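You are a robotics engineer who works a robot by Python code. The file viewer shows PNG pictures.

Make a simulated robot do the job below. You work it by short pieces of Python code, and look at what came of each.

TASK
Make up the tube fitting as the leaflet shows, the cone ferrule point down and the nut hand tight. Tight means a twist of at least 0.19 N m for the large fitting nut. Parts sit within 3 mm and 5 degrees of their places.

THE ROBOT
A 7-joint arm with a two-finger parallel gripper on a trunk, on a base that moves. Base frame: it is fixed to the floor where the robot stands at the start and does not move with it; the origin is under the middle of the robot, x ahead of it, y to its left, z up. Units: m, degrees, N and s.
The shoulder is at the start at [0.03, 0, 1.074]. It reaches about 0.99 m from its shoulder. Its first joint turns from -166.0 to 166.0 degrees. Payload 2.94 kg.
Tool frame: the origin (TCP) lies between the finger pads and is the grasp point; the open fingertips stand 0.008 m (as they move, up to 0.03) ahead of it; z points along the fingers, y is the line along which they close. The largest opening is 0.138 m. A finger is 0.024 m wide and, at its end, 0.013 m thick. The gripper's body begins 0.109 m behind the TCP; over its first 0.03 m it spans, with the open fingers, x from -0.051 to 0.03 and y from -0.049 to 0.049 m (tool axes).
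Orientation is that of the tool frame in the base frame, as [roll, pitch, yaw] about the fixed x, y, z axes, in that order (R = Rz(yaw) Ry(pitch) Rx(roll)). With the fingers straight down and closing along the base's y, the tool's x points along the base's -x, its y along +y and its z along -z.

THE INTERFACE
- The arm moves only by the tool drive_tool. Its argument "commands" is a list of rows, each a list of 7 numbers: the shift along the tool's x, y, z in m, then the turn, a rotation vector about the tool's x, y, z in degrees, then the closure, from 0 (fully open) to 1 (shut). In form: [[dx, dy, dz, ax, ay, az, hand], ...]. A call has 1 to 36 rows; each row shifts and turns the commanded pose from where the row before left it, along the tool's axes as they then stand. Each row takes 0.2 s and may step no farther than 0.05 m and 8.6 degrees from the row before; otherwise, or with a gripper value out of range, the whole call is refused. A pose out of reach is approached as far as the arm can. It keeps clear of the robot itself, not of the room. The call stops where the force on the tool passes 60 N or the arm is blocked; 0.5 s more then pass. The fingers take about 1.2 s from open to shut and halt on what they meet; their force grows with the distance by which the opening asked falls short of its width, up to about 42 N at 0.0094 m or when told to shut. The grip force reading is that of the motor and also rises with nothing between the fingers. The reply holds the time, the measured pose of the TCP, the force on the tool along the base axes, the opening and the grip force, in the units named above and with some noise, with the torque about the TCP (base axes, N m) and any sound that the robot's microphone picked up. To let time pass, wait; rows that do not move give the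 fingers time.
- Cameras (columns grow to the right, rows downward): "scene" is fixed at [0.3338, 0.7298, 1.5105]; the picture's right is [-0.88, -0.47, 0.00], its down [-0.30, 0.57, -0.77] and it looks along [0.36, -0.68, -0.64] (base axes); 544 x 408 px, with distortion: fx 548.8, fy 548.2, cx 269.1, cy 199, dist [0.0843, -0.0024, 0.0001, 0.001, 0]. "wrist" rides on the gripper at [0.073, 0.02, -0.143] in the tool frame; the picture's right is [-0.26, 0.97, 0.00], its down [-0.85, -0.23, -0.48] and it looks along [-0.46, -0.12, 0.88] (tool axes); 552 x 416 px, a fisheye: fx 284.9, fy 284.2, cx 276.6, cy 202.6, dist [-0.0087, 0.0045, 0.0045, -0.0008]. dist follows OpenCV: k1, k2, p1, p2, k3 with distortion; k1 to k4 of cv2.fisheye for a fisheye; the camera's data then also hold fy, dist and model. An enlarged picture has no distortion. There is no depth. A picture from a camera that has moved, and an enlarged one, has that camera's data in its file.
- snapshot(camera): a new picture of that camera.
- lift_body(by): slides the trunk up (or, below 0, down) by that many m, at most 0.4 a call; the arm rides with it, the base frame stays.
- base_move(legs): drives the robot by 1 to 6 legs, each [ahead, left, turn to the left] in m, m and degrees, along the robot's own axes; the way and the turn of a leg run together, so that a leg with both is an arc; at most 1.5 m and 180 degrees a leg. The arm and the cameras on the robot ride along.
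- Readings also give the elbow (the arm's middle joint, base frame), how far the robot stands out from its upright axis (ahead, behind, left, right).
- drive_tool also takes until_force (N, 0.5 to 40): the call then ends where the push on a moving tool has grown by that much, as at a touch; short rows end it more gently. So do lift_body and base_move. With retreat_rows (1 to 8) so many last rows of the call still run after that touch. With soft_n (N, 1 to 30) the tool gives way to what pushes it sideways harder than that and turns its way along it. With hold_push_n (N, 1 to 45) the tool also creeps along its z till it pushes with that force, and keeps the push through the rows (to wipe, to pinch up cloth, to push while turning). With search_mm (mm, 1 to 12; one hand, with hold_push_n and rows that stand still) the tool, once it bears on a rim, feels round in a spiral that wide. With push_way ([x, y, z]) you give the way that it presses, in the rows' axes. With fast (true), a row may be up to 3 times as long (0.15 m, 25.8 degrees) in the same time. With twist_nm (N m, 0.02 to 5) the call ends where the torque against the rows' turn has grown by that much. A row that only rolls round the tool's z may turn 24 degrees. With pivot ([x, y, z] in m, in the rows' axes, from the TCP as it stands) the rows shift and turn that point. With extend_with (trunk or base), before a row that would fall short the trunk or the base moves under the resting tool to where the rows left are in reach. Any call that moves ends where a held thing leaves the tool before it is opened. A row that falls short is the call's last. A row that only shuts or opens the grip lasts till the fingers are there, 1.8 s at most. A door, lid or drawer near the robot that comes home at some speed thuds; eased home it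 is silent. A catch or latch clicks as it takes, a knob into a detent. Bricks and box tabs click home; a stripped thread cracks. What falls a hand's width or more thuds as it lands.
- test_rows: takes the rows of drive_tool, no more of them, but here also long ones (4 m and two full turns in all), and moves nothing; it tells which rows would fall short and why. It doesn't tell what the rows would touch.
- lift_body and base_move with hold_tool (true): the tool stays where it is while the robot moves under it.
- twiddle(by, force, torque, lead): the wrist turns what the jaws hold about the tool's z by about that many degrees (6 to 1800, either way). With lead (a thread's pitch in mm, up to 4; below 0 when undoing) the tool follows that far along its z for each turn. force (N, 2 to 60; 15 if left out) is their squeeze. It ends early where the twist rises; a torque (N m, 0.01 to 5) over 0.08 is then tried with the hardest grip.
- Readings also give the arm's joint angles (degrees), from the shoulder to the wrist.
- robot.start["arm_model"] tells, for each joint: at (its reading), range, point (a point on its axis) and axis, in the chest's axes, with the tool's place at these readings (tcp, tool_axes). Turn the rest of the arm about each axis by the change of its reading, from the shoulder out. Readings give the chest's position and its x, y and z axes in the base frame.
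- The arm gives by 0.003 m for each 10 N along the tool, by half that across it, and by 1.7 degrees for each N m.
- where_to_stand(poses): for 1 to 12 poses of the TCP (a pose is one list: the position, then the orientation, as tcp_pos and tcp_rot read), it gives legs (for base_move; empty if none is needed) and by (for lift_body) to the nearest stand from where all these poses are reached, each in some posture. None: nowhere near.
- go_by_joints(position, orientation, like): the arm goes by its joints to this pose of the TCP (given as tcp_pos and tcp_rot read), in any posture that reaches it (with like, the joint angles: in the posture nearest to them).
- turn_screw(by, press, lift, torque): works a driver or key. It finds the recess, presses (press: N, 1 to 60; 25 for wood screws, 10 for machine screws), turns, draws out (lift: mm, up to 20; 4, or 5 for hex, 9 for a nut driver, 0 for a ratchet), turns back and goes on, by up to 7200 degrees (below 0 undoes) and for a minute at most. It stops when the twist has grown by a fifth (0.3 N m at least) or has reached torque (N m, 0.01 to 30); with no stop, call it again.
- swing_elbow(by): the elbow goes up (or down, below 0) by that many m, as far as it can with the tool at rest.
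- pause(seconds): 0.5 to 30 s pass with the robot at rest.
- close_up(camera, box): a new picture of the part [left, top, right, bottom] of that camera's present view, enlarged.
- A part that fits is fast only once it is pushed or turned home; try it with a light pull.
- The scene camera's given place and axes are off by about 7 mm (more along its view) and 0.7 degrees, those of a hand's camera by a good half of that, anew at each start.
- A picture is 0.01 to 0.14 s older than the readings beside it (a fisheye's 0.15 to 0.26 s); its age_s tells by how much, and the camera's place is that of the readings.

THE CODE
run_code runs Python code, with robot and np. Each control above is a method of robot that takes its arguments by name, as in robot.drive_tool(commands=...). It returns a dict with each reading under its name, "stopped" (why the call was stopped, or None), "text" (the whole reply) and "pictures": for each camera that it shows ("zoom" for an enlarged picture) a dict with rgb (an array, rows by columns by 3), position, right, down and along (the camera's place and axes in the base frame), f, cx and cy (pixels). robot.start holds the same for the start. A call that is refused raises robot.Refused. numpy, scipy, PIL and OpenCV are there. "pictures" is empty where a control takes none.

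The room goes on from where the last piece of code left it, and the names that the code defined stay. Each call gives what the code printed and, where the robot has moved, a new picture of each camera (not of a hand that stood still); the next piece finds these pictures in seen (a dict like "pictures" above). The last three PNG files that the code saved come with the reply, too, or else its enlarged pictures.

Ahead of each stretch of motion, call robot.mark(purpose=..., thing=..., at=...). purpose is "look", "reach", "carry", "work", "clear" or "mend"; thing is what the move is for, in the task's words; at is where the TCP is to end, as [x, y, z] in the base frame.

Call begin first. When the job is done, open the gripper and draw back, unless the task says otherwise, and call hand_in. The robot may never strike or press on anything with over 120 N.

Request:
begin()

```text
The code runs in /workdir/runs/start0.
clock: 0.0
tcp_pos: [0.4181, -0.1097, 1.1344]
tcp_rot: [180.0, 0.0, -179.9]
force: [-0.9, -0.3, 0.0]
torque: [-0.01, -0.05, -0.03]
grip_width: 0.1381
finger_force: 0.0
joint angles: [17.6, 3.0, 1.8, 96.7, -0.1, 80.3, -15.7]
elbow: [0.0837, -0.0146, 1.4326]
trunk travel left (down, up): [-0.295, 0.159]
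robot x, y, heading: [0.0032, 0.0009, -0.1]
stands out: [0.469, 0.283, 0.283, 0.283]
chest position: [-0.0002, -0.0007, 1.0742]
chest axes: [[1.0, 0.0, 0.0], [0.0, 1.0, 0.0], [0.0, 0.0, 1.0]]
at 0 s; pictures: scene, wrist
```

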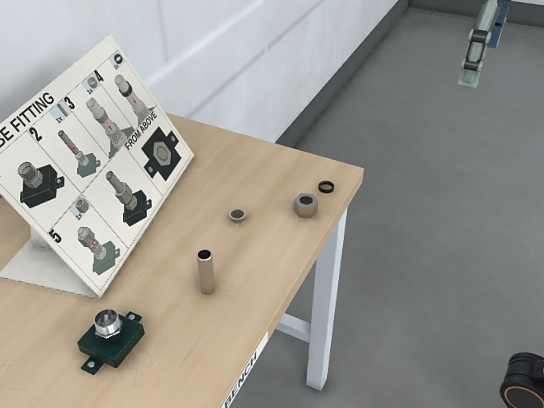

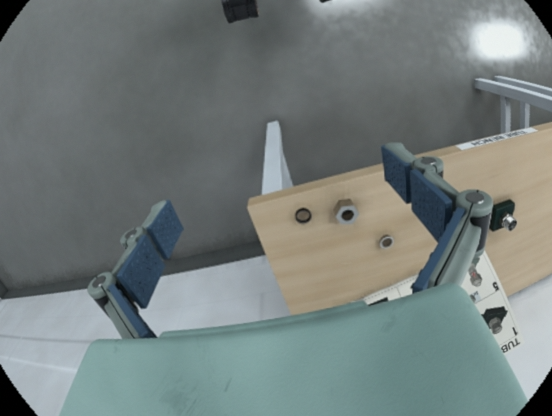

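```python
from PIL import Image
import cv2
print(robot.start.keys())
print(robot.start['arm_model'])
def cu(cam, box, name):
    r = robot.close_up(camera=cam, box=box)
    p = r['pictures']['zoom']
    Image.fromarray(p['rgb']).save(name)
    print(name, p['rgb'].shape, {k:v for k,v in p.items() if k!='rgb'})
    return p
p1=cu('scene',[0,30,200,300],'a.png')
p2=cu('scene',[40,40,170,190],'b.png')
p3=cu('scene',[50,120,200,290],'c.png')
```

```text
dict_keys(['stopped', 'text', 'clock', 'tcp_pos', 'tcp_rot', 'force', 'torque', 'grip_width', 'finger_force', 'joint angles', 'elbow', 'trunk travel left (down, up)', 'robot x, y, heading', 'stands out', 'chest position', 'chest axes', 'pictures', 'arm_model'])
{'at': [17.55, 2.96, 1.83, 96.69, -0.11, 80.35, -15.71], 'range': [[-164.0, 164.0], [-84.0, 118.0], [-147.0, 147.0], [2.0, 147.0], [-164.0, 164.0], [-115.0, 115.0], [-172.0, 172.0]], 'point': [[0.03, 0.0, -0.14], [0.03, 0.0, 0.0], [0.0353, -0.0017, 0.1079], [0.0806, -0.0149, 0.3578], [0.1924, -0.0464, 0.3727], [0.4183, -0.1099, 0.3328], [0.4183, -0.1099, 0.2628]], 'axis': [[0.0, 0.0, -1.0], [0.3016, 0.9534, 0.0], [0.0493, -0.0156, 0.9987], [0.271, 0.9626, 0.0016], [0.949, -0.2669, -0.1676], [0.2707, 0.9627, -0.0002], [0.0, -0.0002, -1.0]], 'slides': [False, False, False, False, False, False, False], 'tcp': [0.4183, -0.1099, 0.0608], 'tool_axes': [[-1.0, 0.0, 0.0], [0.0, 1.0, -0.0002], [0.0, -0.0002, -1.0]]}
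a.png (410, 544, 3) {'position': array([0.3338, 0.7298, 1.5105]), 'right': array([-0.8831, -0.4692,  0.    ]), 'down': array([-0.3021,  0.5685, -0.7652]), 'along': array([ 0.3591, -0.6758, -0.6438]), 'f': 837.4, 'cx': 424.0, 'cy': 255.8, 'age_s': 0.088}
b.png (410, 544, 3) {'position': array([0.3338, 0.7298, 1.5105]), 'right': array([-0.8831, -0.4692,  0.    ]), 'down': array([-0.3021,  0.5685, -0.7652]), 'along': array([ 0.3591, -0.6758, -0.6438]), 'f': 1510.3, 'cx': 718.3, 'cy': 434.0, 'age_s': 0.088}
c.png (410, 544, 3) {'position': array([0.3338, 0.7298, 1.5105]), 'right': array([-0.8831, -0.4692,  0.    ]), 'down': array([-0.3021,  0.5685, -0.7652]), 'along': array([ 0.3591, -0.6758, -0.6438]), 'f': 1324.8, 'cx': 616.4, 'cy': 190.3, 'age_s': 0.088}
at 0 s; pictures: a.png, b.png, c.png
```

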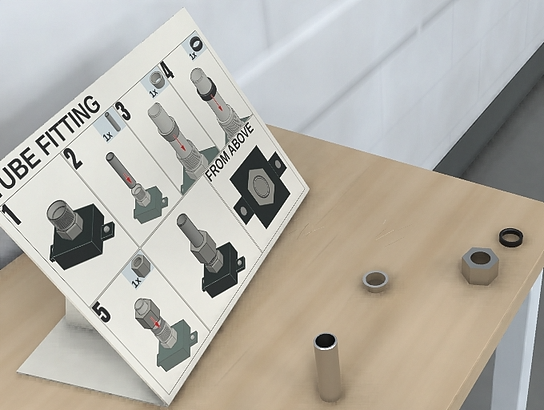

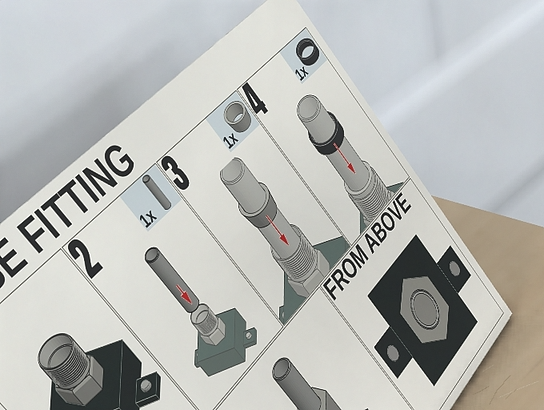

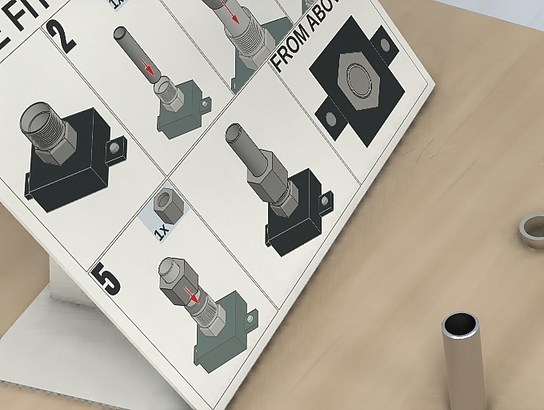

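```python
pf=cu('scene',[207,193,267,238],'a.png')
pn=cu('scene',[280,170,350,225],'b.png')
pb=cu('scene',[65,295,160,380],'c.png')
```

```text
a.png (410, 544, 3) {'position': array([0.3338, 0.7298, 1.5105]), 'right': array([-0.8831, -0.4692,  0.    ]), 'down': array([-0.3021,  0.5685, -0.7652]), 'along': array([ 0.3591, -0.6758, -0.6438]), 'f': 4983.2, 'cx': 563.2, 'cy': 54.4, 'age_s': 0.088}
b.png (410, 544, 3) {'position': array([0.3338, 0.7298, 1.5105]), 'right': array([-0.8831, -0.4692,  0.    ]), 'down': array([-0.3021,  0.5685, -0.7652]), 'along': array([ 0.3591, -0.6758, -0.6438]), 'f': 4086.6, 'cx': -69.2, 'cy': 216.0, 'age_s': 0.088}
c.png (410, 544, 3) {'position': array([0.3338, 0.7298, 1.5105]), 'right': array([-0.8831, -0.4692,  0.    ]), 'down': array([-0.3021,  0.5685, -0.7652]), 'along': array([ 0.3591, -0.6758, -0.6438]), 'f': 2670.2, 'cx': 1024.7, 'cy': -461.8, 'age_s': 0.088}
at 0 s; pictures: a.png, b.png, c.png
```

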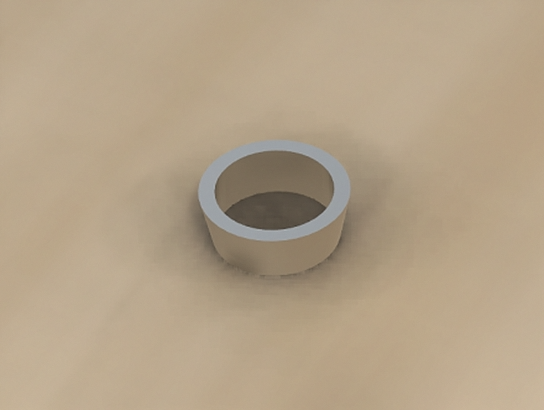

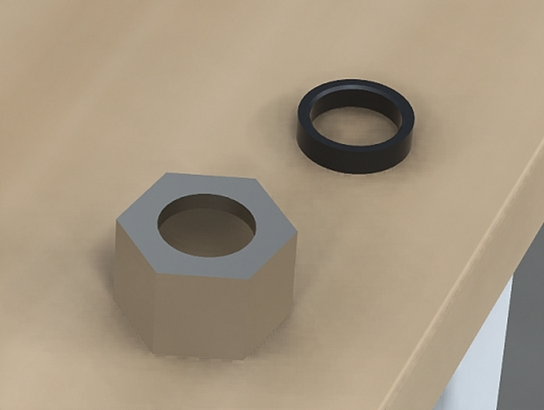

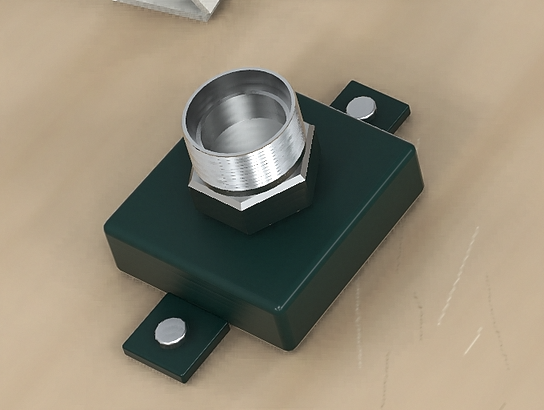

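```python
pt=cu('scene',[165,240,245,300],'a.png')
p2=cu('scene',[70,70,140,160],'b.png')
p3=cu('scene',[100,45,170,130],'c.png')
```

```text
a.png (410, 544, 3) {'position': array([0.3338, 0.7298, 1.5105]), 'right': array([-0.8831, -0.4692,  0.    ]), 'down': array([-0.3021,  0.5685, -0.7652]), 'along': array([ 0.3591, -0.6758, -0.6438]), 'f': 3742.5, 'cx': 707.7, 'cy': -278.8, 'age_s': 0.088}
b.png (410, 544, 3) {'position': array([0.3338, 0.7298, 1.5105]), 'right': array([-0.8831, -0.4692,  0.    ]), 'down': array([-0.3021,  0.5685, -0.7652]), 'along': array([ 0.3591, -0.6758, -0.6438]), 'f': 2513.9, 'cx': 1016.8, 'cy': 586.6, 'age_s': 0.088}
c.png (410, 544, 3) {'position': array([0.3338, 0.7298, 1.5105]), 'right': array([-0.8831, -0.4692,  0.    ]), 'down': array([-0.3021,  0.5685, -0.7652]), 'along': array([ 0.3591, -0.6758, -0.6438]), 'f': 2665.0, 'cx': 917.8, 'cy': 742.1, 'age_s': 0.088}
at 0 s; pictures: a.png, b.png, c.png
```

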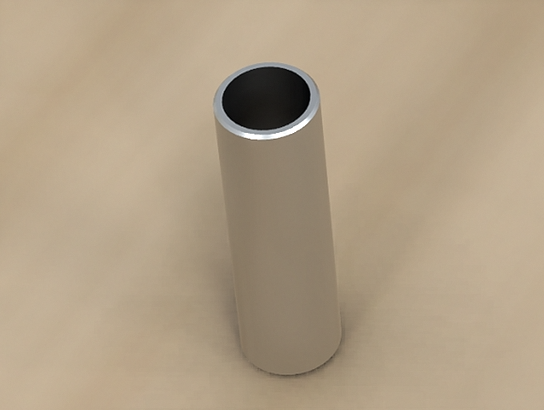

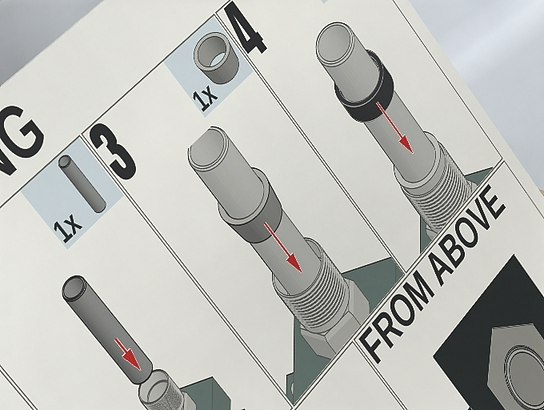

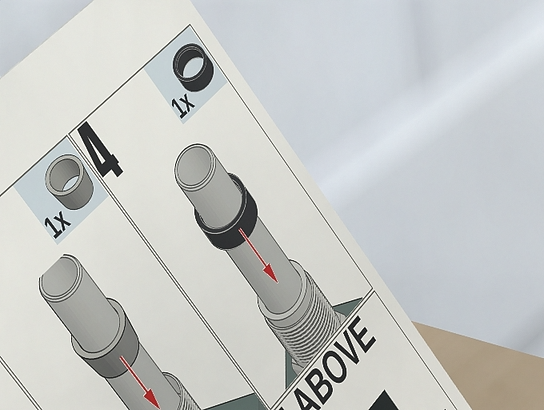

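```python
wn=cu('wrist',[285,185,365,245],'a.png')
wf=cu('wrist',[355,215,420,265],'b.png')
wb=cu('wrist',[475,190,535,240],'c.png')
```

```text
a.png (552, 552, 3) {'position': array([ 0.3459, -0.0898,  1.2771]), 'right': array([ 2.615e-01,  9.652e-01, -9.000e-04]), 'down': array([ 0.8495, -0.2297,  0.4749]), 'along': array([ 0.4582, -0.125 , -0.88  ]), 'f': 1876.4, 'cx': -55.2, 'cy': 190.2, 'age_s': 0.244}
b.png (552, 552, 3) {'position': array([ 0.3459, -0.0898,  1.2771]), 'right': array([ 2.615e-01,  9.652e-01, -9.000e-04]), 'down': array([ 0.8495, -0.2297,  0.4749]), 'along': array([ 0.4582, -0.125 , -0.88  ]), 'f': 1974.8, 'cx': -558.5, 'cy': -10.6, 'age_s': 0.244}
c.png (552, 552, 3) {'position': array([ 0.3459, -0.0898,  1.2771]), 'right': array([ 2.615e-01,  9.652e-01, -9.000e-04]), 'down': array([ 0.8495, -0.2297,  0.4749]), 'along': array([ 0.4582, -0.125 , -0.88  ]), 'f': 1214.3, 'cx': -1020.2, 'cy': 199.8, 'age_s': 0.244}
at 0 s; pictures: a.png, b.png, c.png
```

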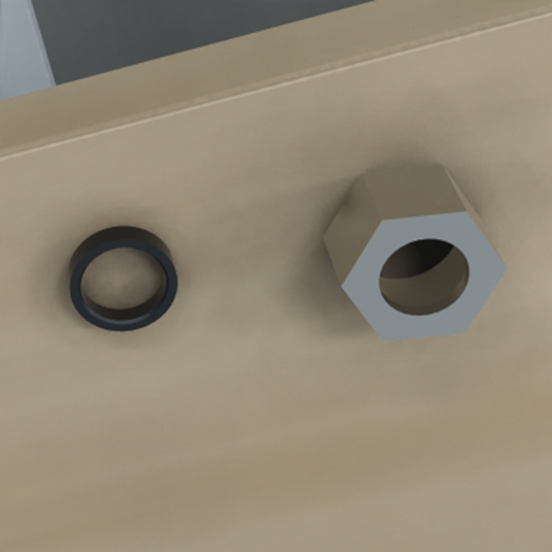

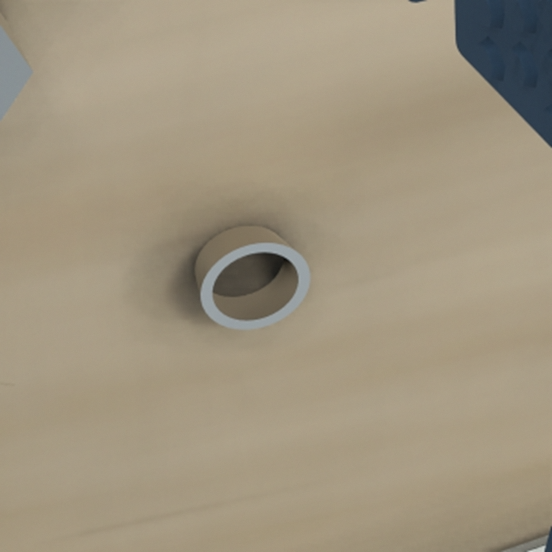

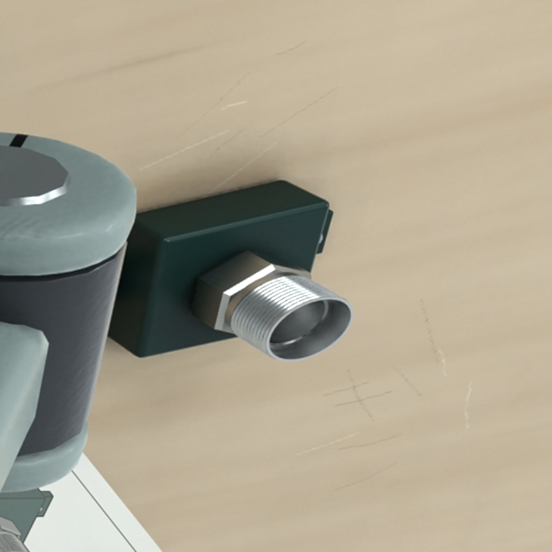

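```python
def ray(p,u,v):
    d = p['along']+ (u-p['cx'])/p['f']*p['right'] + (v-p['cy'])/p['f']*p['down']
    return np.array(p['position']), d/np.linalg.norm(d)
def tri(obs):
    A=np.zeros((3,3));b=np.zeros(3);rs=[]
    for p,u,v in obs:
        o,d=ray(p,u,v); M=np.eye(3)-np.outer(d,d);A+=M;b+=M@o;rs.append((o,M))
    x=np.linalg.solve(A,b)
    return x,[np.linalg.norm(M@(x-o)) for o,M in rs]
def onz(p,u,v,z):
    o,d=ray(p,u,v); return o+d*(z-o[2])/d[2]
def proj(p,X):
    d=np.array(X)-p['position']; z=d@p['along']
    return np.stack([p['cx']+p['f']*(d@p['right'])/z, p['cy']+p['f']*(d@p['down'])/z],-1)
np.set_printoptions(precision=4,suppress=True)
print('ferr',tri([(pf,274,190),(wf,256,286)]))
print('ring',tri([(pn,356,115),(wn,124,285)]))
print('nut',tri([(pn,207,225.5),(wn,424,277)]))
print('body',tri([(pb,240,113),(wb,310,329)]))
print('block corner',tri([(pb,283,311),(wb,329,203)]))
print('block corner',tri([(pb,415,146),(wb,163,239)]))
print('block corner bottom',tri([(pb,288,351),(wb,282,180)]))
pr=cu('scene',[312,175,340,199],'a.png')
pr2=cu('scene',[108,48,130,70],'b.png')
pr3=cu('scene',[110,70,146,106],'c.png')
```

```text
ferr (array([0.7621, 0.052 , 0.7965]), [np.float64(0.0032112133418054044), np.float64(0.0032112133418053606)])
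ring (array([ 0.6459, -0.1153,  0.7939]), [np.float64(0.0026633906250638265), np.float64(0.0026633906250640633)])
nut (array([ 0.6533, -0.0302,  0.8141]), [np.float64(0.002523197228017283), np.float64(0.0025231972280172024)])
body (array([0.7879, 0.3876, 0.8419]), [np.float64(0.003120948449366945), np.float64(0.003120948449367451)])
block corner (array([0.7526, 0.42  , 0.8045]), [np.float64(0.0025714106926894185), np.float64(0.002571410692689305)])
block corner (array([0.7543, 0.3524, 0.8049]), [np.float64(0.003405202498651287), np.float64(0.0034052024986509295)])
block corner bottom (array([0.7542, 0.4209, 0.7819]), [np.float64(0.0035318148264593115), np.float64(0.0035318148264594216)])
a.png (410, 544, 3) {'position': array([0.3338, 0.7298, 1.5105]), 'right': array([-0.8831, -0.4692,  0.    ]), 'down': array([-0.3021,  0.5685, -0.7652]), 'along': array([ 0.3591, -0.6758, -0.6438]), 'f': 8594.6, 'cx': -617.7, 'cy': 392.9, 'age_s': 0.088}
b.png (410, 544, 3) {'position': array([0.3338, 0.7298, 1.5105]), 'right': array([-0.8831, -0.4692,  0.    ]), 'down': array([-0.3021,  0.5685, -0.7652]), 'along': array([ 0.3591, -0.6758, -0.6438]), 'f': 8594.6, 'cx': 2598.3, 'cy': 2376.2, 'age_s': 0.088}
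c.png (410, 544, 3) {'position': array([0.3338, 0.7298, 1.5105]), 'right': array([-0.8831, -0.4692,  0.    ]), 'down': array([-0.3021,  0.5685, -0.7652]), 'along': array([ 0.3591, -0.6758, -0.6438]), 'f': 6279.1, 'cx': 1873.8, 'cy': 1465.3, 'age_s': 0.088}
at 0 s; pictures: a.png, b.png, c.png
```

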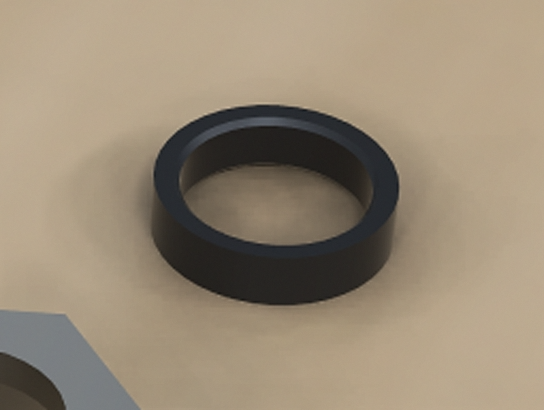

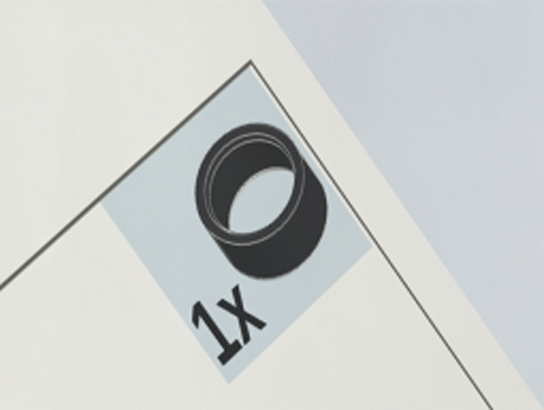

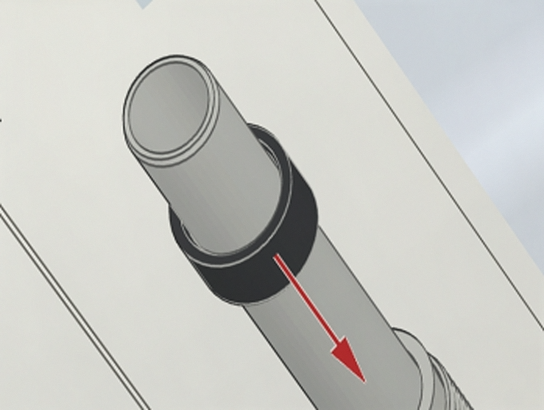

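```python
ZT=0.785
tb=onz(pt,290.5,335,ZT); print('tube base',tb)
# top
best=min([(np.linalg.norm(proj(pt,[tb[0],tb[1],z])-[266,98]),z) for z in np.arange(0.8,0.95,0.0005)]);print(best)
def depth(p,X): return (np.array(X)-p['position'])@p['along']
T=np.array([tb[0],tb[1],best[1]])
print('tube OD',107*depth(pt,T)/pt['f'])
F=np.array([0.7621,0.052,0.7965]); s=depth(pf,F)/pf['f']; print('ferr OD,ID',153*s,119*s, 'h',42*s/0.76)
Rg=np.array([0.6459,-0.1153,0.7939]); s=depth(pr,Rg)/pr['f']; print('ring OD,ID',246*s,192*s,'h',47*s/0.78)
N=np.array([0.6533,-0.0302,0.8141]); s=depth(pn,N)/pn['f']; print('nut AC,ID',182*s,99*s,'h',83*s/0.76)
B=np.array([0.7879,0.3876,0.8419]); s=depth(pb,B)/pb['f']; print('body OD',112*s)
for u,v in [(116,221),(166,172),(256,178),(297,231),(250,279),(158,273)]: print(onz(pn,u,v,0.8141))
for u,v in [(342,287),(382,220),(467,211),(506,267),(466,333),(383,340)]: print(onz(wn,u,v,0.8141))
# leaflet
print('leaflet bottom', onz(p1,168,405,ZT), onz(p1,310,190,ZT))
for yaw in (180,-90,90):
  print(robot.where_to_stand(poses=[[tb[0],tb[1],0.84,180,0,yaw],[0.788,0.388,0.83,180,0,yaw],[0.788,0.388,0.96,180,0,yaw],[0.762,0.052,0.80,180,0,yaw],[0.646,-0.115,0.80,180,0,yaw]])['text'])
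```

```text
tube base [0.7186 0.2297 0.785 ]
(np.float64(1.372889919948037), np.float64(0.8699999999999923))
tube OD 0.02540181455224942
ferr OD,ID 0.032899451037485955 0.025588461918044633 h 0.011883186649246733
ring OD,ID 0.03275975954901915 0.025568592818746655 h 0.00802433134669533
nut AC,ID 0.04795092843439534 0.02608319733519307 h 0.028773330393687197
body OD 0.034594533742790805
[ 0.678  -0.0224  0.8141]
[ 0.6751 -0.047   0.8141]
[ 0.6528 -0.056   0.8141]
[ 0.6341 -0.0411  0.8141]
[ 0.637  -0.0177  0.8141]
[ 0.6592 -0.0086  0.8141]
[ 0.6475 -0.0533  0.8141]
[ 0.6285 -0.0387  0.8141]
[ 0.6318 -0.0152  0.8141]
[ 0.6531 -0.0068  0.8141]
[ 0.6725 -0.0209  0.8141]
[ 0.6686 -0.0447  0.8141]
leaflet bottom [0.8688 0.3289 0.785 ] [ 0.9591 -0.0863  0.785 ]
legs: [[0.3, 0.075, 0.0]]
by: 0.0
legs: [[0.3, 0.075, 0.0]]
by: 0.0
legs: [[0.3, 0.075, 0.0]]
by: 0.0
at 0 s; pictures: scene, wrist
```

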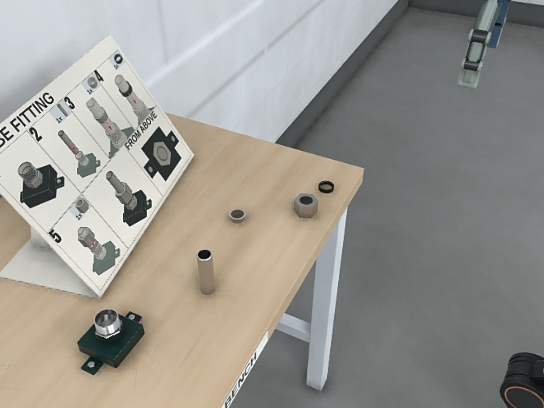

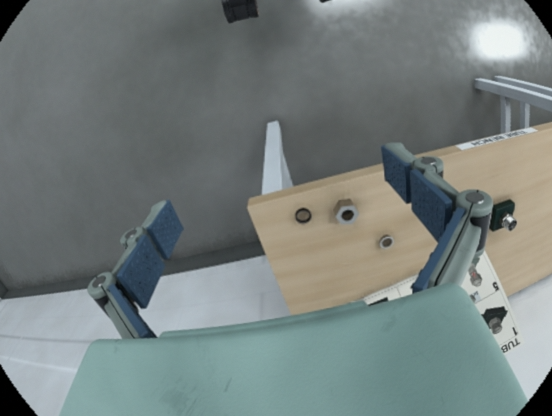

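```python
S=robot.start['pictures']['scene']; W0=robot.start['pictures']['wrist']
print({k:v for k,v in S.items() if k!='rgb'}); print({k:v for k,v in W0.items() if k!='rgb'})
full=cu('scene',[0,0,544,408],'a.png')
for u,v in [(363,168),(300,272),(222,400)]: print('edge',onz(S,u,v,ZT))
print('leg',onz(S,320,392,0))
print(robot.start['text'])
```

```text
{'position': array([0.3338, 0.7298, 1.5105]), 'right': array([-0.8831, -0.4692,  0.    ]), 'down': array([-0.3021,  0.5685, -0.7652]), 'along': array([ 0.3591, -0.6758, -0.6438]), 'f': 548.8, 'cx': 269.1, 'cy': 199.0, 'fy': 548.2, 'dist': array([ 0.0843, -0.0024,  0.0001,  0.001 ,  0.    ]), 'model': 'radial', 'age_s': 0.088}
{'position': array([ 0.3459, -0.0898,  1.2771]), 'right': array([ 0.2615,  0.9652, -0.0009]), 'down': array([ 0.8495, -0.2297,  0.4749]), 'along': array([ 0.4582, -0.125 , -0.88  ]), 'f': 284.9, 'cx': 276.6, 'cy': 202.6, 'fy': 284.2, 'dist': array([-0.0087,  0.0045,  0.0045, -0.0008]), 'model': 'fisheye', 'age_s': 0.244}
a.png (410, 544, 3) {'position': array([0.3338, 0.7298, 1.5105]), 'right': array([-0.8831, -0.4692,  0.    ]), 'down': array([-0.3021,  0.5685, -0.7652]), 'along': array([ 0.3591, -0.6758, -0.6438]), 'f': 556.5, 'cx': 269.5, 'cy': 199.8, 'age_s': 0.088}
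edge [ 0.6057 -0.2223  0.785 ]
edge [0.5957 0.1201 0.785 ]
edge [0.5884 0.3943 0.785 ]
leg [ 0.6167 -0.1296  0.    ]
clock: 0.0
tcp_pos: [0.4181, -0.1097, 1.1344]
tcp_rot: [180.0, 0.0, -179.9]
force: [-0.9, -0.3, 0.0]
torque: [-0.01, -0.05, -0.03]
grip_width: 0.1381
finger_force: 0.0
joint angles: [17.6, 3.0, 1.8, 96.7, -0.1, 80.3, -15.7]
elbow: [0.0837, -0.0146, 1.4326]
trunk travel left (down, up): [-0.295, 0.159]
robot x, y, heading: [0.0032, 0.0009, -0.1]
stands out: [0.469, 0.283, 0.283, 0.283]
chest position: [-0.0002, -0.0007, 1.0742]
chest axes: [[1.0, 0.0, 0.0], [0.0, 1.0, 0.0], [0.0, 0.0, 1.0]]
at 0 s; pictures: a.png
```

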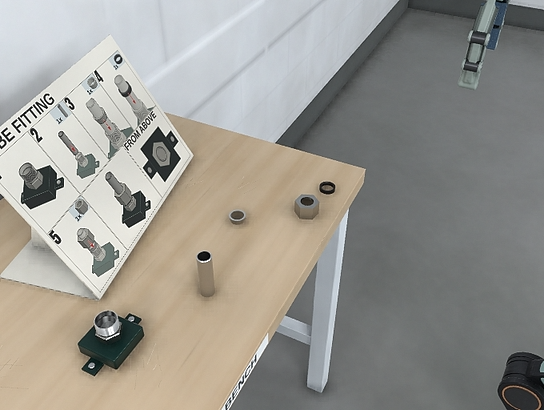

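```python
from scipy.spatial.transform import Rotation as Rot
robot.mark(purpose="reach", thing="tube", at=[0.638,0.06,1.134])
r=robot.base_move(legs=[[0.22,0.17,0]])
print(r['text']); last=r
print(robot.where_to_stand(poses=[[tb[0],tb[1],0.84,180,0,180],[0.788,0.388,0.83,180,0,180],[0.788,0.388,0.98,180,0,180],[0.762,0.052,0.80,180,0,180],[0.646,-0.115,0.80,180,0,180]])['text'])
```

```text
clock: 2.3
tcp_pos: [0.6388, 0.0585, 1.1355]
tcp_rot: [180.0, 0.0, 180.0]
force: [0.5, -0.4, -0.1]
torque: [0.0, 0.02, 0.01]
grip_width: 0.1381
finger_force: 0.0
joint angles: [17.5, 3.0, 1.8, 96.7, -0.1, 80.4, -15.7]
elbow: [0.2993, 0.1528, 1.4323]
trunk travel left (down, up): [-0.295, 0.159]
robot x, y, heading: [0.2189, 0.1693, 0.1]
stands out: [0.469, 0.283, 0.283, 0.283]
chest position: [0.2204, 0.1699, 1.0759]
chest axes: [[1.0, -0.0015, -0.0001], [0.0015, 1.0, -0.0001], [0.0001, 0.0001, 1.0]]
legs: [[0.075, 0.0, 0.0]]
by: 0.0
at 2 s; pictures: scene, wrist
```

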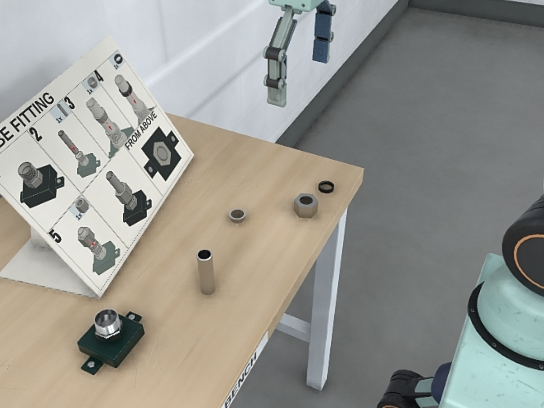

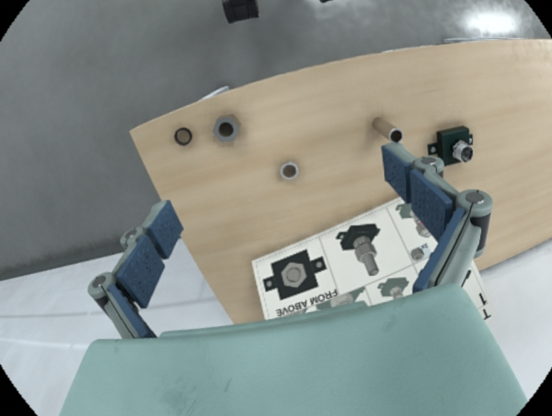

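```python
def Rm(rpy): return Rot.from_euler('xyz',rpy,degrees=True).as_matrix()
def pose(r): return np.array(r['tcp_pos']),Rm(r['tcp_rot'])
def row(P0,R0,P1,R1,h):
    return list(R0.T@(np.array(P1)-P0))+list(Rot.from_matrix(R0.T@R1).as_rotvec(degrees=True))+[float(h)]
P,R=pose(last)
wps=[[0.7186,0.23,0.95],[0.7186,0.23,0.86],[0.7186,0.23,0.95],[0.788,0.388,0.98],[0.788,0.388,0.85],[0.788,0.388,0.98],[0.762,0.052,0.9],[0.762,0.052,0.815],[0.646,-0.115,0.9],[0.646,-0.115,0.815]]
rows=[];p=P
for w in wps: rows.append(row(p,R,w,R,0)); p=np.array(w)
print(robot.test_rows(commands=rows)['text'])

def projfull(p,X):
    d=np.array(X)-p['position']; c=np.array([d@p['right'],d@p['down'],d@p['along']])
    K=np.array([[p['f'],0,p['cx']],[0,p['fy'],p['cy']],[0,0,1.]])
    if p['model']=='fisheye':
        return cv2.fisheye.projectPoints(c.reshape(1,1,3),np.zeros(3),np.zeros(3),K,np.array(p['dist']))[0].ravel()
    return cv2.projectPoints(c.reshape(1,1,3),np.zeros(3),np.zeros(3),K,np.array(p['dist']))[0].ravel()
def zoom(cam,X,size,name=None,minhalf=20):
    p=robot.snapshot(camera=cam)['pictures'][cam]
    u,v=projfull(p,X); h=max(minhalf,0.5*size/np.linalg.norm(np.array(X)-p['position'])*p['f'])
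    H,W=p['rgb'].shape[:2]
    box=[max(0,u-h),max(0,v-h),min(W,u+h),min(H,v+h)]
    r=robot.close_up(camera=cam,box=[int(round(b)) for b in box]); q=r['pictures']['zoom']; q['cam']=cam
    if name: Image.fromarray(q['rgb']).save(name)
    return q
def sheet(ps,name,cols=3):
    ims=[p['rgb'] if isinstance(p,dict) else p for p in ps]
    H=max(i.shape[0] for i in ims);W=max(i.shape[1] for i in ims);rws=(len(ims)+cols-1)//cols
    out=np.zeros((H*rws,W*min(cols,len(ims)),3),np.uint8)
    for k,i in enumerate(ims): out[(k//cols)*H:(k//cols)*H+i.shape[0],(k%cols)*W:(k%cols)*W+i.shape[1]]=i
    Image.fromarray(out).save(name)
V1={k:zoom('wrist',X,0.09) for k,X in dict(F=F,R=Rg,N=N,T=T,B=B).items()}
for k,p in V1.items(): print(k,{a:b for a,b in p.items() if a!='rgb'})
sheet(list(V1.values()),'a.png')
```

```text
every row is in reach
F {'position': array([0.566 , 0.0787, 1.2777]), 'right': array([0.2653, 0.9642, 0.0013]), 'down': array([ 0.8475, -0.2338,  0.4765]), 'along': array([ 0.4598, -0.1254, -0.8792]), 'f': 2059.2, 'cx': 172.9, 'cy': 505.1, 'age_s': 0.233, 'cam': 'wrist'}
R {'position': array([0.566 , 0.0787, 1.2777]), 'right': array([0.2653, 0.9642, 0.0013]), 'down': array([ 0.8475, -0.2338,  0.4765]), 'along': array([ 0.4598, -0.1254, -0.8792]), 'f': 2059.2, 'cx': 991.0, 'cy': 784.4, 'age_s': 0.233, 'cam': 'wrist'}
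N {'position': array([0.566 , 0.0787, 1.2777]), 'right': array([0.2653, 0.9642, 0.0013]), 'down': array([ 0.8475, -0.2338,  0.4765]), 'along': array([ 0.4598, -0.1254, -0.8792]), 'f': 2059.2, 'cx': 650.9, 'cy': 825.4, 'age_s': 0.233, 'cam': 'wrist'}
T {'position': array([0.566 , 0.0787, 1.2777]), 'right': array([0.2653, 0.9642, 0.0013]), 'down': array([ 0.8475, -0.2338,  0.4765]), 'along': array([ 0.4598, -0.1254, -0.8792]), 'f': 2059.2, 'cx': -675.8, 'cy': 794.8, 'age_s': 0.233, 'cam': 'wrist'}
B {'position': array([0.566 , 0.0787, 1.2777]), 'right': array([0.2653, 0.9642, 0.0013]), 'down': array([ 0.8475, -0.2338,  0.4765]), 'along': array([ 0.4598, -0.1254, -0.8792]), 'f': 1997.8, 'cx': -1339.5, 'cy': 699.2, 'age_s': 0.233, 'cam': 'wrist'}
at 2 s; pictures: scene, wrist, a.png
```

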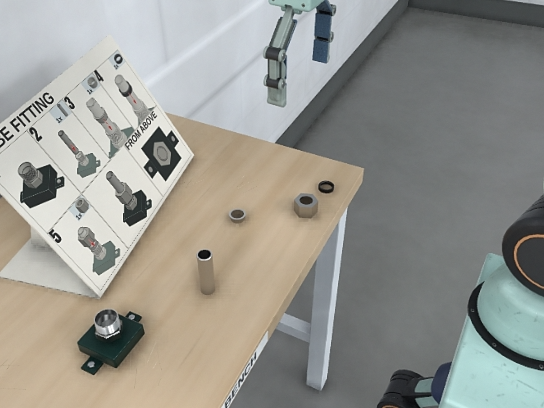

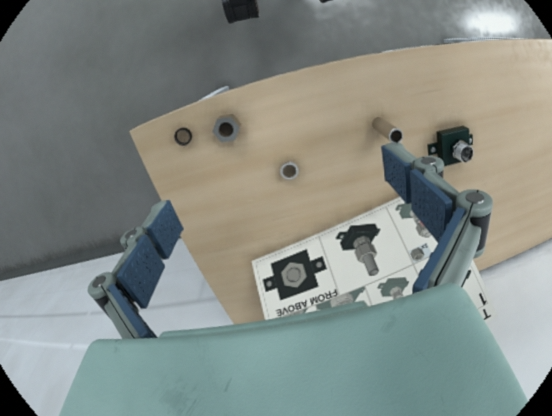

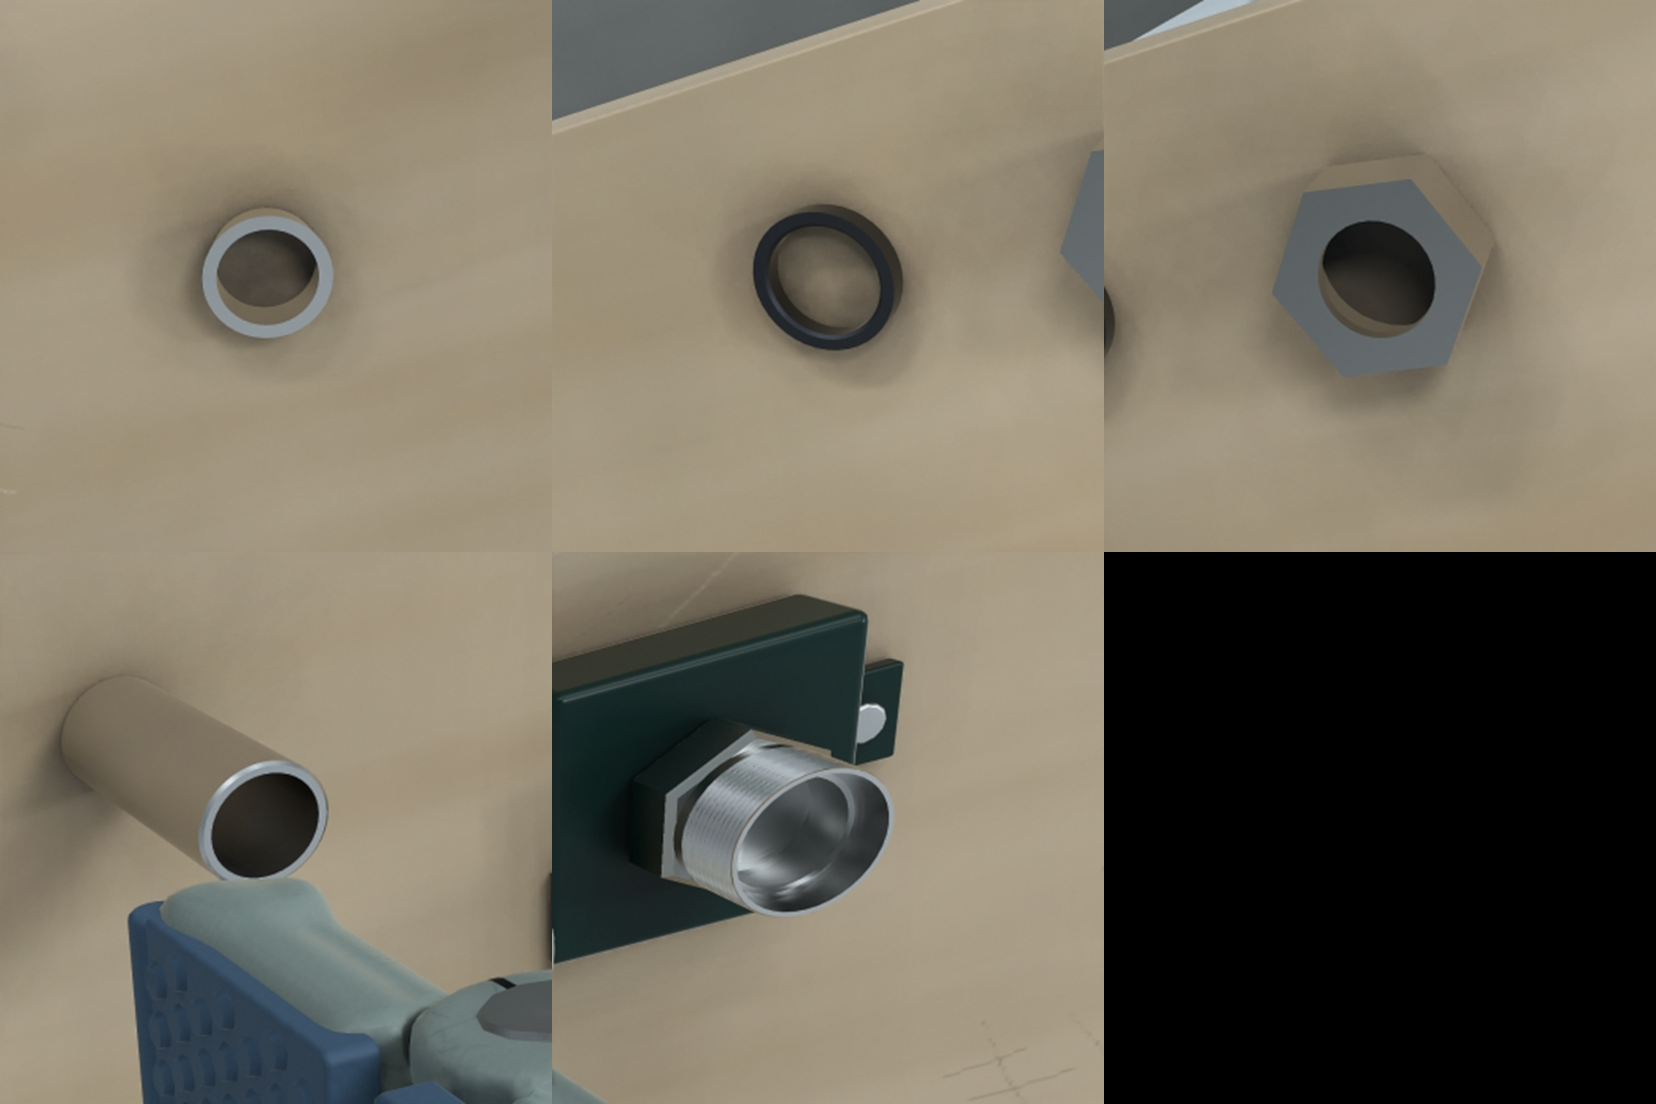

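```python
from scipy.optimize import least_squares
from scipy.ndimage import map_coordinates, gaussian_filter
def circ(C,r,th,n=None):
    if n is None: a,b=np.array([1.,0,0]),np.array([0,1.,0])
    else:
        a=np.cross([0,1.,0],n);a/=np.linalg.norm(a);b=np.cross(n,a)
    return np.array(C)+r*(np.cos(th)[:,None]*a+np.sin(th)[:,None]*b)
def onz_many(p,uv,z):
    d=p['along']+((uv[:,0]-p['cx'])/p['f'])[:,None]*p['right']+((uv[:,1]-p['cy'])/p['f'])[:,None]*p['down']
    return p['position']+d*((z-p['position'][2])/d[:,2])[:,None]
def fitc(p,u,v,z,r,wins=(5,3,2),arc=None,mask=None):
    C=onz(p,u,v,z); im=gaussian_filter(p['rgb'].astype(float),(0.8,0.8,0))
    th=np.radians(np.arange(0,360,3.)) if arc is None else np.radians(np.concatenate([np.arange(a,b,2.) for a,b in arc]))
    for w in wins:
        q=proj(p,circ(C,r,th)); t=proj(p,circ(C,r,th+0.01))-q; n=np.stack([t[:,1],-t[:,0]],1); n/=np.linalg.norm(n,axis=1)[:,None]
        s=np.arange(-w,w+.01,0.2); pts=q[:,None,:]+s[None,:,None]*n[:,None,:]
        pr_=np.stack([map_coordinates(im[...,c],[pts[...,1],pts[...,0]],order=3,mode='nearest') for c in range(3)],-1)
        g=np.linalg.norm(np.gradient(pr_,axis=1),axis=2); k=g.argmax(1); gm=g.max(1)
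        ok=(k>0)&(k<len(s)-1)&(gm>0.6)
        E=pts[np.arange(len(k)),k]
        if mask is not None: ok&=mask(E)
        E=E[ok]; X=onz_many(p,E,z); sc=p['f']/depth(p,C)
        f=lambda a:(np.hypot(X[:,0]-a[0],X[:,1]-a[1])-a[2])*sc
        o=least_squares(f,[C[0],C[1],r],loss='cauchy',f_scale=0.5,x_scale=1e-3); C=np.array([o.x[0],o.x[1],z]); r=o.x[2]
    res=f(o.x)
    return dict(p=p,C=C,r=r,uv=proj(p,C),rpx=r*p['f']/depth(p,C),E=E,med=np.median(abs(res)),n=int((abs(res)<1).sum()))
def draw(fs):
    if isinstance(fs,dict): fs=[fs]
    im=fs[0]['p']['rgb'].copy()
    for f in fs:
        q=proj(f['p'],circ(f['C'],f['r'],np.radians(np.arange(0,360,6.))))
        for a in q: cv2.circle(im,(int(round(a[0]*16)),int(round(a[1]*16))),12,(255,0,0),-1,cv2.LINE_AA,4)
    return im
for p in (pf,pn,pb,pt,pr): p['cam']='scene'
for p in (wn,wf,wb): p['cam']='wrist'
OBS=[]
def add(name,view,p,u,v,z,r,**k):
    f=fitc(p,u,v,z,r,**k); f['name']=name; f['view']=view; OBS.append(f); print(name,view,f['C'],round(f['r']*2000,2),f['uv'],round(f['med'],2),f['n']); return f
add('F','s',pf,274,190,F[2],0.0164); add('R','s',pn,356,115,Rg[2],0.0163); add('N','s',pn,207,225.5,N[2],0.013); add('T','s',pt,266,97,T[2],0.0105); add('B','s',pb,240,113,B[2],0.0173)
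add('F',0,wf,256,286,F[2],0.0164); add('R',0,wn,124,285,Rg[2],0.0163); add('N',0,wn,424,277,N[2],0.013); add('B',0,wb,310,329,B[2],0.0173)
add('F',1,V1['F'],267.5,276.5,F[2],0.0164); add('R',1,V1['R'],272,281,Rg[2],0.0163); add('N',1,V1['N'],273,279,N[2],0.013); add('T',1,V1['T'],265,273,T[2],0.0105); add('B',1,V1['B'],261,289,B[2],0.0173)
def crop(f,h=130):
    im=draw(f); u,v=(f if isinstance(f,dict) else f[0])['uv']; return cv2.resize(cv2.getRectSubPix(im,(2*h,2*h),(float(round(u))+.5,float(round(v))+.5)),(360,360),interpolation=cv2.INTER_CUBIC)
sheet([crop(f,100) for f in OBS],'a.png',5)
```

```text
F s [0.7659 0.0495 0.7965] 32.81 [273.8164 189.1979] 0.12 120
R s [ 0.649  -0.1174  0.7939] 32.68 [355.4285 114.4928] 0.16 120
N s [ 0.6563 -0.0322  0.8141] 26.04 [206.115  224.5994] 0.07 120
T s [0.7186 0.2293 0.87  ] 20.9 [265.6942  97.5105] 0.04 120
B s [0.7919 0.3861 0.8419] 33.53 [239.2901 112.2102] 0.39 83
F 0 [0.758  0.0516 0.7965] 32.29 [254.6869 286.3898] 0.25 120
R 0 [ 0.6429 -0.1152  0.7939] 32.41 [123.0925 285.5504] 0.18 120
N 0 [ 0.6503 -0.0301  0.8141] 25.68 [423.5554 277.2624] 0.14 120
B 0 [0.7836 0.3857 0.8419] 30.92 [309.3047 329.358 ] 0.28 120
F 1 [0.7613 0.0501 0.7965] 32.79 [267.0295 277.6001] 0.14 116
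R 1 [ 0.6438 -0.1182  0.7939] 32.8 [271.173 282.008] 0.09 120
N 1 [ 0.652  -0.0323  0.8141] 26.08 [271.9707 280.0572] 0.14 109
T 1 [0.7155 0.2313 0.87  ] 20.79 [264.2993 273.7346] 0.09 120
B 1 [0.7885 0.3886 0.8419] 32.71 [258.7141 289.6636] 0.63 74
at 2 s; pictures: a.png
```

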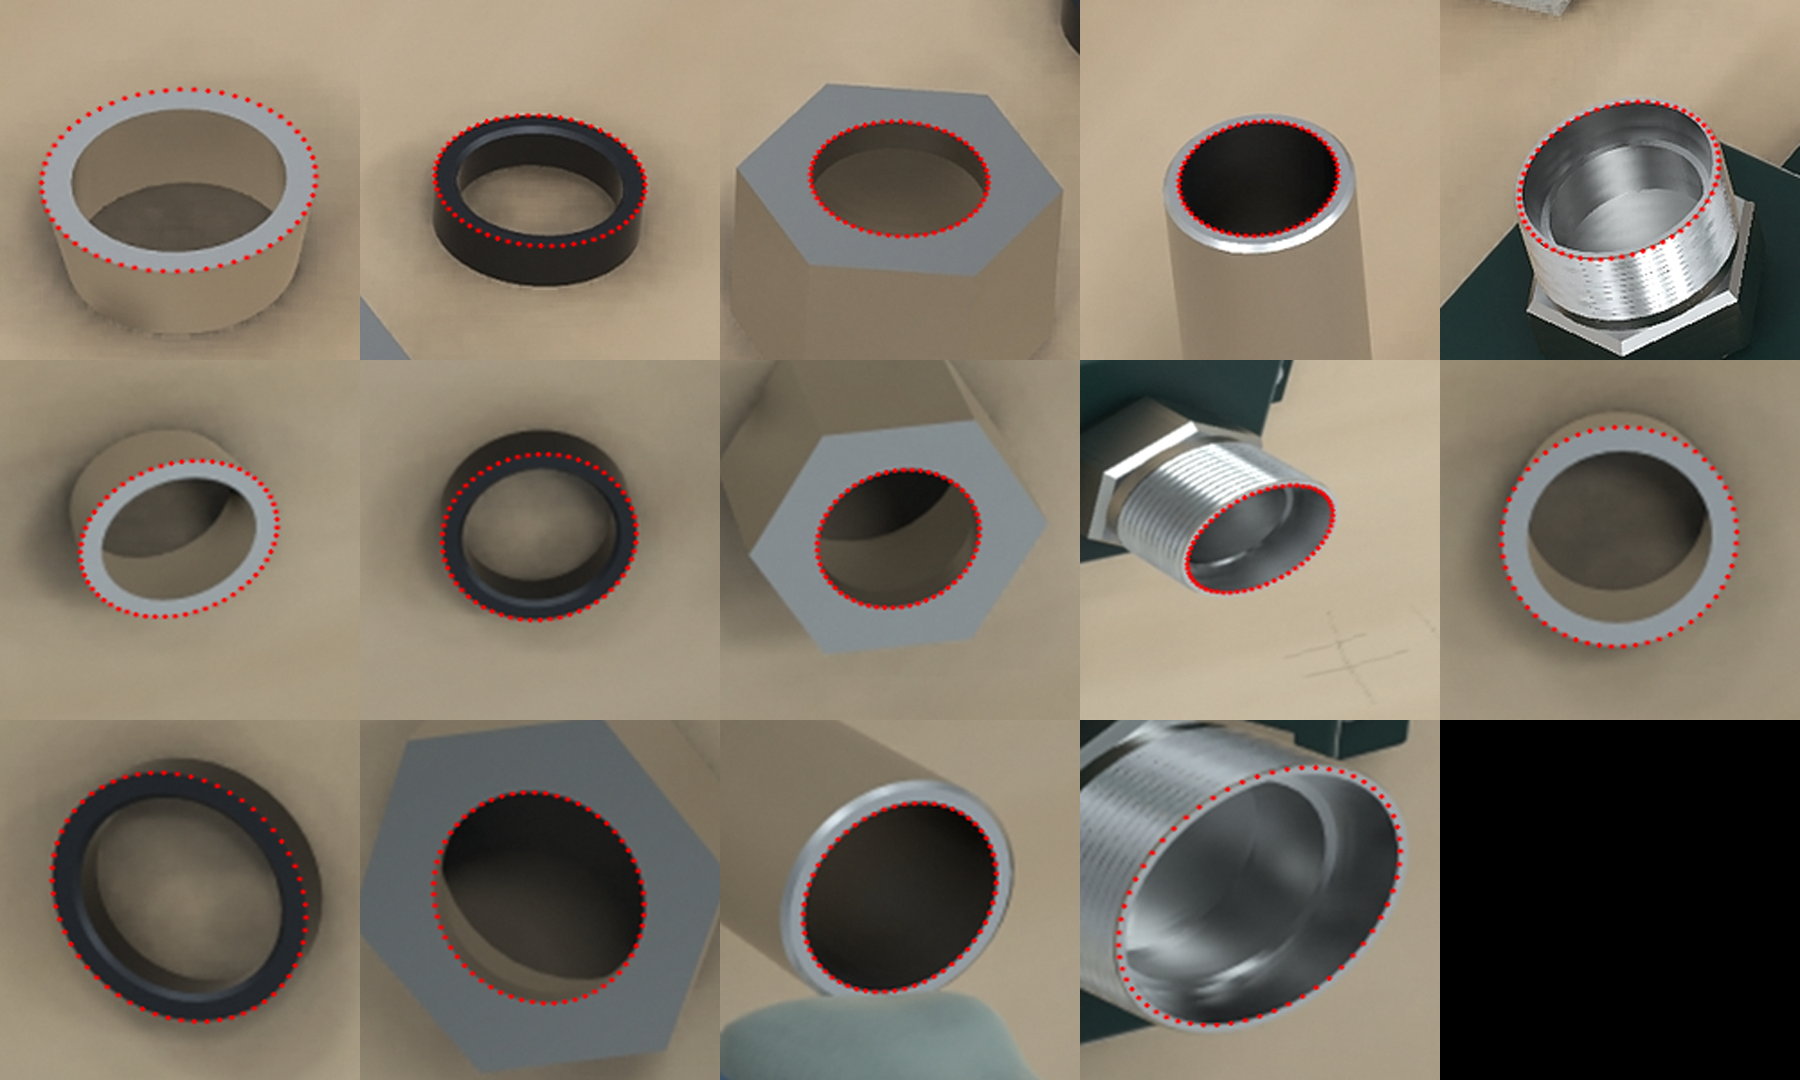

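```python
def fitc(p,u,v,z,r,wins=(5,3,2),arc=None,mask=None,pol=0):
    C=onz(p,u,v,z); im=gaussian_filter(p['rgb'].astype(float),(0.8,0.8,0))
    th=np.radians(np.arange(0,360,3.)) if arc is None else np.radians(np.concatenate([np.arange(a,b,2.) for a,b in arc]))
    for w in wins:
        q=proj(p,circ(C,r,th)); t=proj(p,circ(C,r,th+0.01))-q; n=np.stack([t[:,1],-t[:,0]],1); n/=np.linalg.norm(n,axis=1)[:,None]
        n*=np.sign(((q-proj(p,C))*n).sum(1))[:,None]
        s=np.arange(-w,w+.01,0.2); pts=q[:,None,:]+s[None,:,None]*n[:,None,:]
        pr_=np.stack([map_coordinates(im[...,c],[pts[...,1],pts[...,0]],order=3,mode='nearest') for c in range(3)],-1)
        G=np.gradient(pr_,axis=1)
        g=np.linalg.norm(G,axis=2) if np.all(np.array(pol)==0) else (G*np.array(pol)).sum(2)/1.7
        k=g.argmax(1); gm=g.max(1)
        ok=(k>0)&(k<len(s)-1)&(gm>0.4)
        E=pts[np.arange(len(k)),k]
        if mask is not None: ok&=mask(E)
        E=E[ok]; X=onz_many(p,E,z); sc=p['f']/depth(p,C)
        f=lambda a:(np.hypot(X[:,0]-a[0],X[:,1]-a[1])-a[2])*sc
        o=least_squares(f,[C[0],C[1],r],loss='cauchy',f_scale=0.5,x_scale=1e-3); C=np.array([o.x[0],o.x[1],z]); r=o.x[2]
    res=f(o.x)
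    return dict(p=p,C=C,r=r,uv=proj(p,C),rpx=r*p['f']/depth(p,C),E=E,med=np.median(abs(res)),n=int((abs(res)<1).sum()))
OBS=[o for o in OBS if o['name']!='B']
pb2=zoom('scene',[0.7919,0.3861,0.835],0.09)
u,v=proj(pb2,[0.7919,0.3861,0.8419])
add('B','s',pb2,u,v,B[2],0.016,pol=1);add('B',0,wb,310,329,B[2],0.0155,pol=1,wins=(3,2));add('B',1,V1['B'],260,289,B[2],0.016,pol=1)
def corr(p,x):
    # x: translation(3) and rotvec(3) in camera axes
    M=np.stack([p['right'],p['down'],p['along']],1); q=dict(p)
    q['position']=p['position']+M@x[:3]; M2=M@Rot.from_rotvec(x[3:6]).as_matrix()
    q['right'],q['down'],q['along']=M2.T; return q
def BA(verbose=True):
    global XS,XW,FE
    names=sorted({o['name'] for o in OBS}); views=sorted({o['view'] for o in OBS if o['view']!='s'})
    x0=[0.]*12
    for n in names:
        o=[o for o in OBS if o['name']==n][-1]; x0+=list(o['C'])+[o['r']]
    nv=len(x0); x0+=[0.]*6*len(views)
    def res(x):
        out=[]
        for o in OBS:
            i=12+4*names.index(o['name']); C=x[i:i+3]
            if o['view']=='s': q=corr(o['p'],x[:6])
            else:
                j=nv+6*views.index(o['view']); q=corr(o['p'],x[6:12]+x[j:j+6])
            out+=list((proj(q,C)-o['uv'])/0.6)+[(x[i+3]*q['f']/depth(q,C)-o['rpx'])/0.35]
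        out+=list(x[:3]/0.006)+list(x[3:6]/np.radians(0.6))+list(x[6:9]/0.0035)+list(x[9:12]/np.radians(0.35))
        for k in range(len(views)):
            j=nv+6*k; out+=list(x[j:j+3]/0.00025)+list(x[j+3:j+6]/np.radians(0.04))
        return np.array(out)
    o=least_squares(res,x0,x_scale=1e-3); x=o.x; cov=np.linalg.inv(o.jac.T@o.jac); sd=np.sqrt(np.diag(cov))
    XS,XW=x[:6],x[6:12]; FE={n:x[12+4*i:16+4*i] for i,n in enumerate(names)}
    if verbose:
        print('cost',2*o.cost,'dof',len(o.fun)-len(x))
        print('scene',XS[:3]*1000,np.degrees(XS[3:]),sd[:3]*1000);print('wrist',XW[:3]*1000,np.degrees(XW[3:]),sd[6:9]*1000,np.degrees(sd[9:12]))
        for i,n in enumerate(names): print(n,FE[n][:3],round(FE[n][3]*2000,2),sd[12+4*i:15+4*i]*1000)
        for k,v in enumerate(views): j=nv+6*k; print('view',v,x[j:j+3]*1000,np.degrees(x[j+3:j+6]))
        for k,ob in enumerate(OBS):
            if abs(o.fun[3*k:3*k+3]).max()>1.5: print('res',ob['name'],ob['view'],o.fun[3*k:3*k+3])
BA()
sheet([crop(f,130) for f in OBS[-3:]],'a.png',5); sheet([pb2],'b.png')
```

```text
B s [0.7926 0.3857 0.8419] 32.04 [262.7679 181.1722] 0.11 118
B 0 [0.7836 0.3857 0.8419] 30.91 [309.3097 329.355 ] 0.3 120
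B 1 [0.789  0.3889 0.8419] 31.7 [260.053  291.5068] 0.22 109
cost 25.399896778490696 dof 22
scene [-6.3973 -0.3049  1.3043] [0.0614 0.3601 0.4873] [3.6792 4.2489 3.6748]
wrist [-1.2808 -1.5959 -1.1017] [-0.5457  0.573   0.5272] [3.1138 3.1167 3.1602] [0.2438 0.1937 0.1377]
B [0.7901 0.3884 0.8526] 31.4 [3.6852 3.7356 3.6104]
F [0.7627 0.054  0.804 ] 32.43 [3.7503 3.8676 3.643 ]
N [ 0.6541 -0.0274  0.8197] 25.76 [3.6877 3.7955 3.541 ]
R [ 0.646  -0.1119  0.7995] 32.37 [3.7817 3.8439 3.6846]
T [0.7172 0.2329 0.8771] 20.64 [3.5393 3.651  3.4059]
view 0 [-0.0437  0.0918 -0.0559] [-0.0243  0.0073  0.0698]
view 1 [ 0.0372 -0.1     0.0503] [ 0.0172  0.0002 -0.0629]
at 2 s; pictures: a.png, b.png
```

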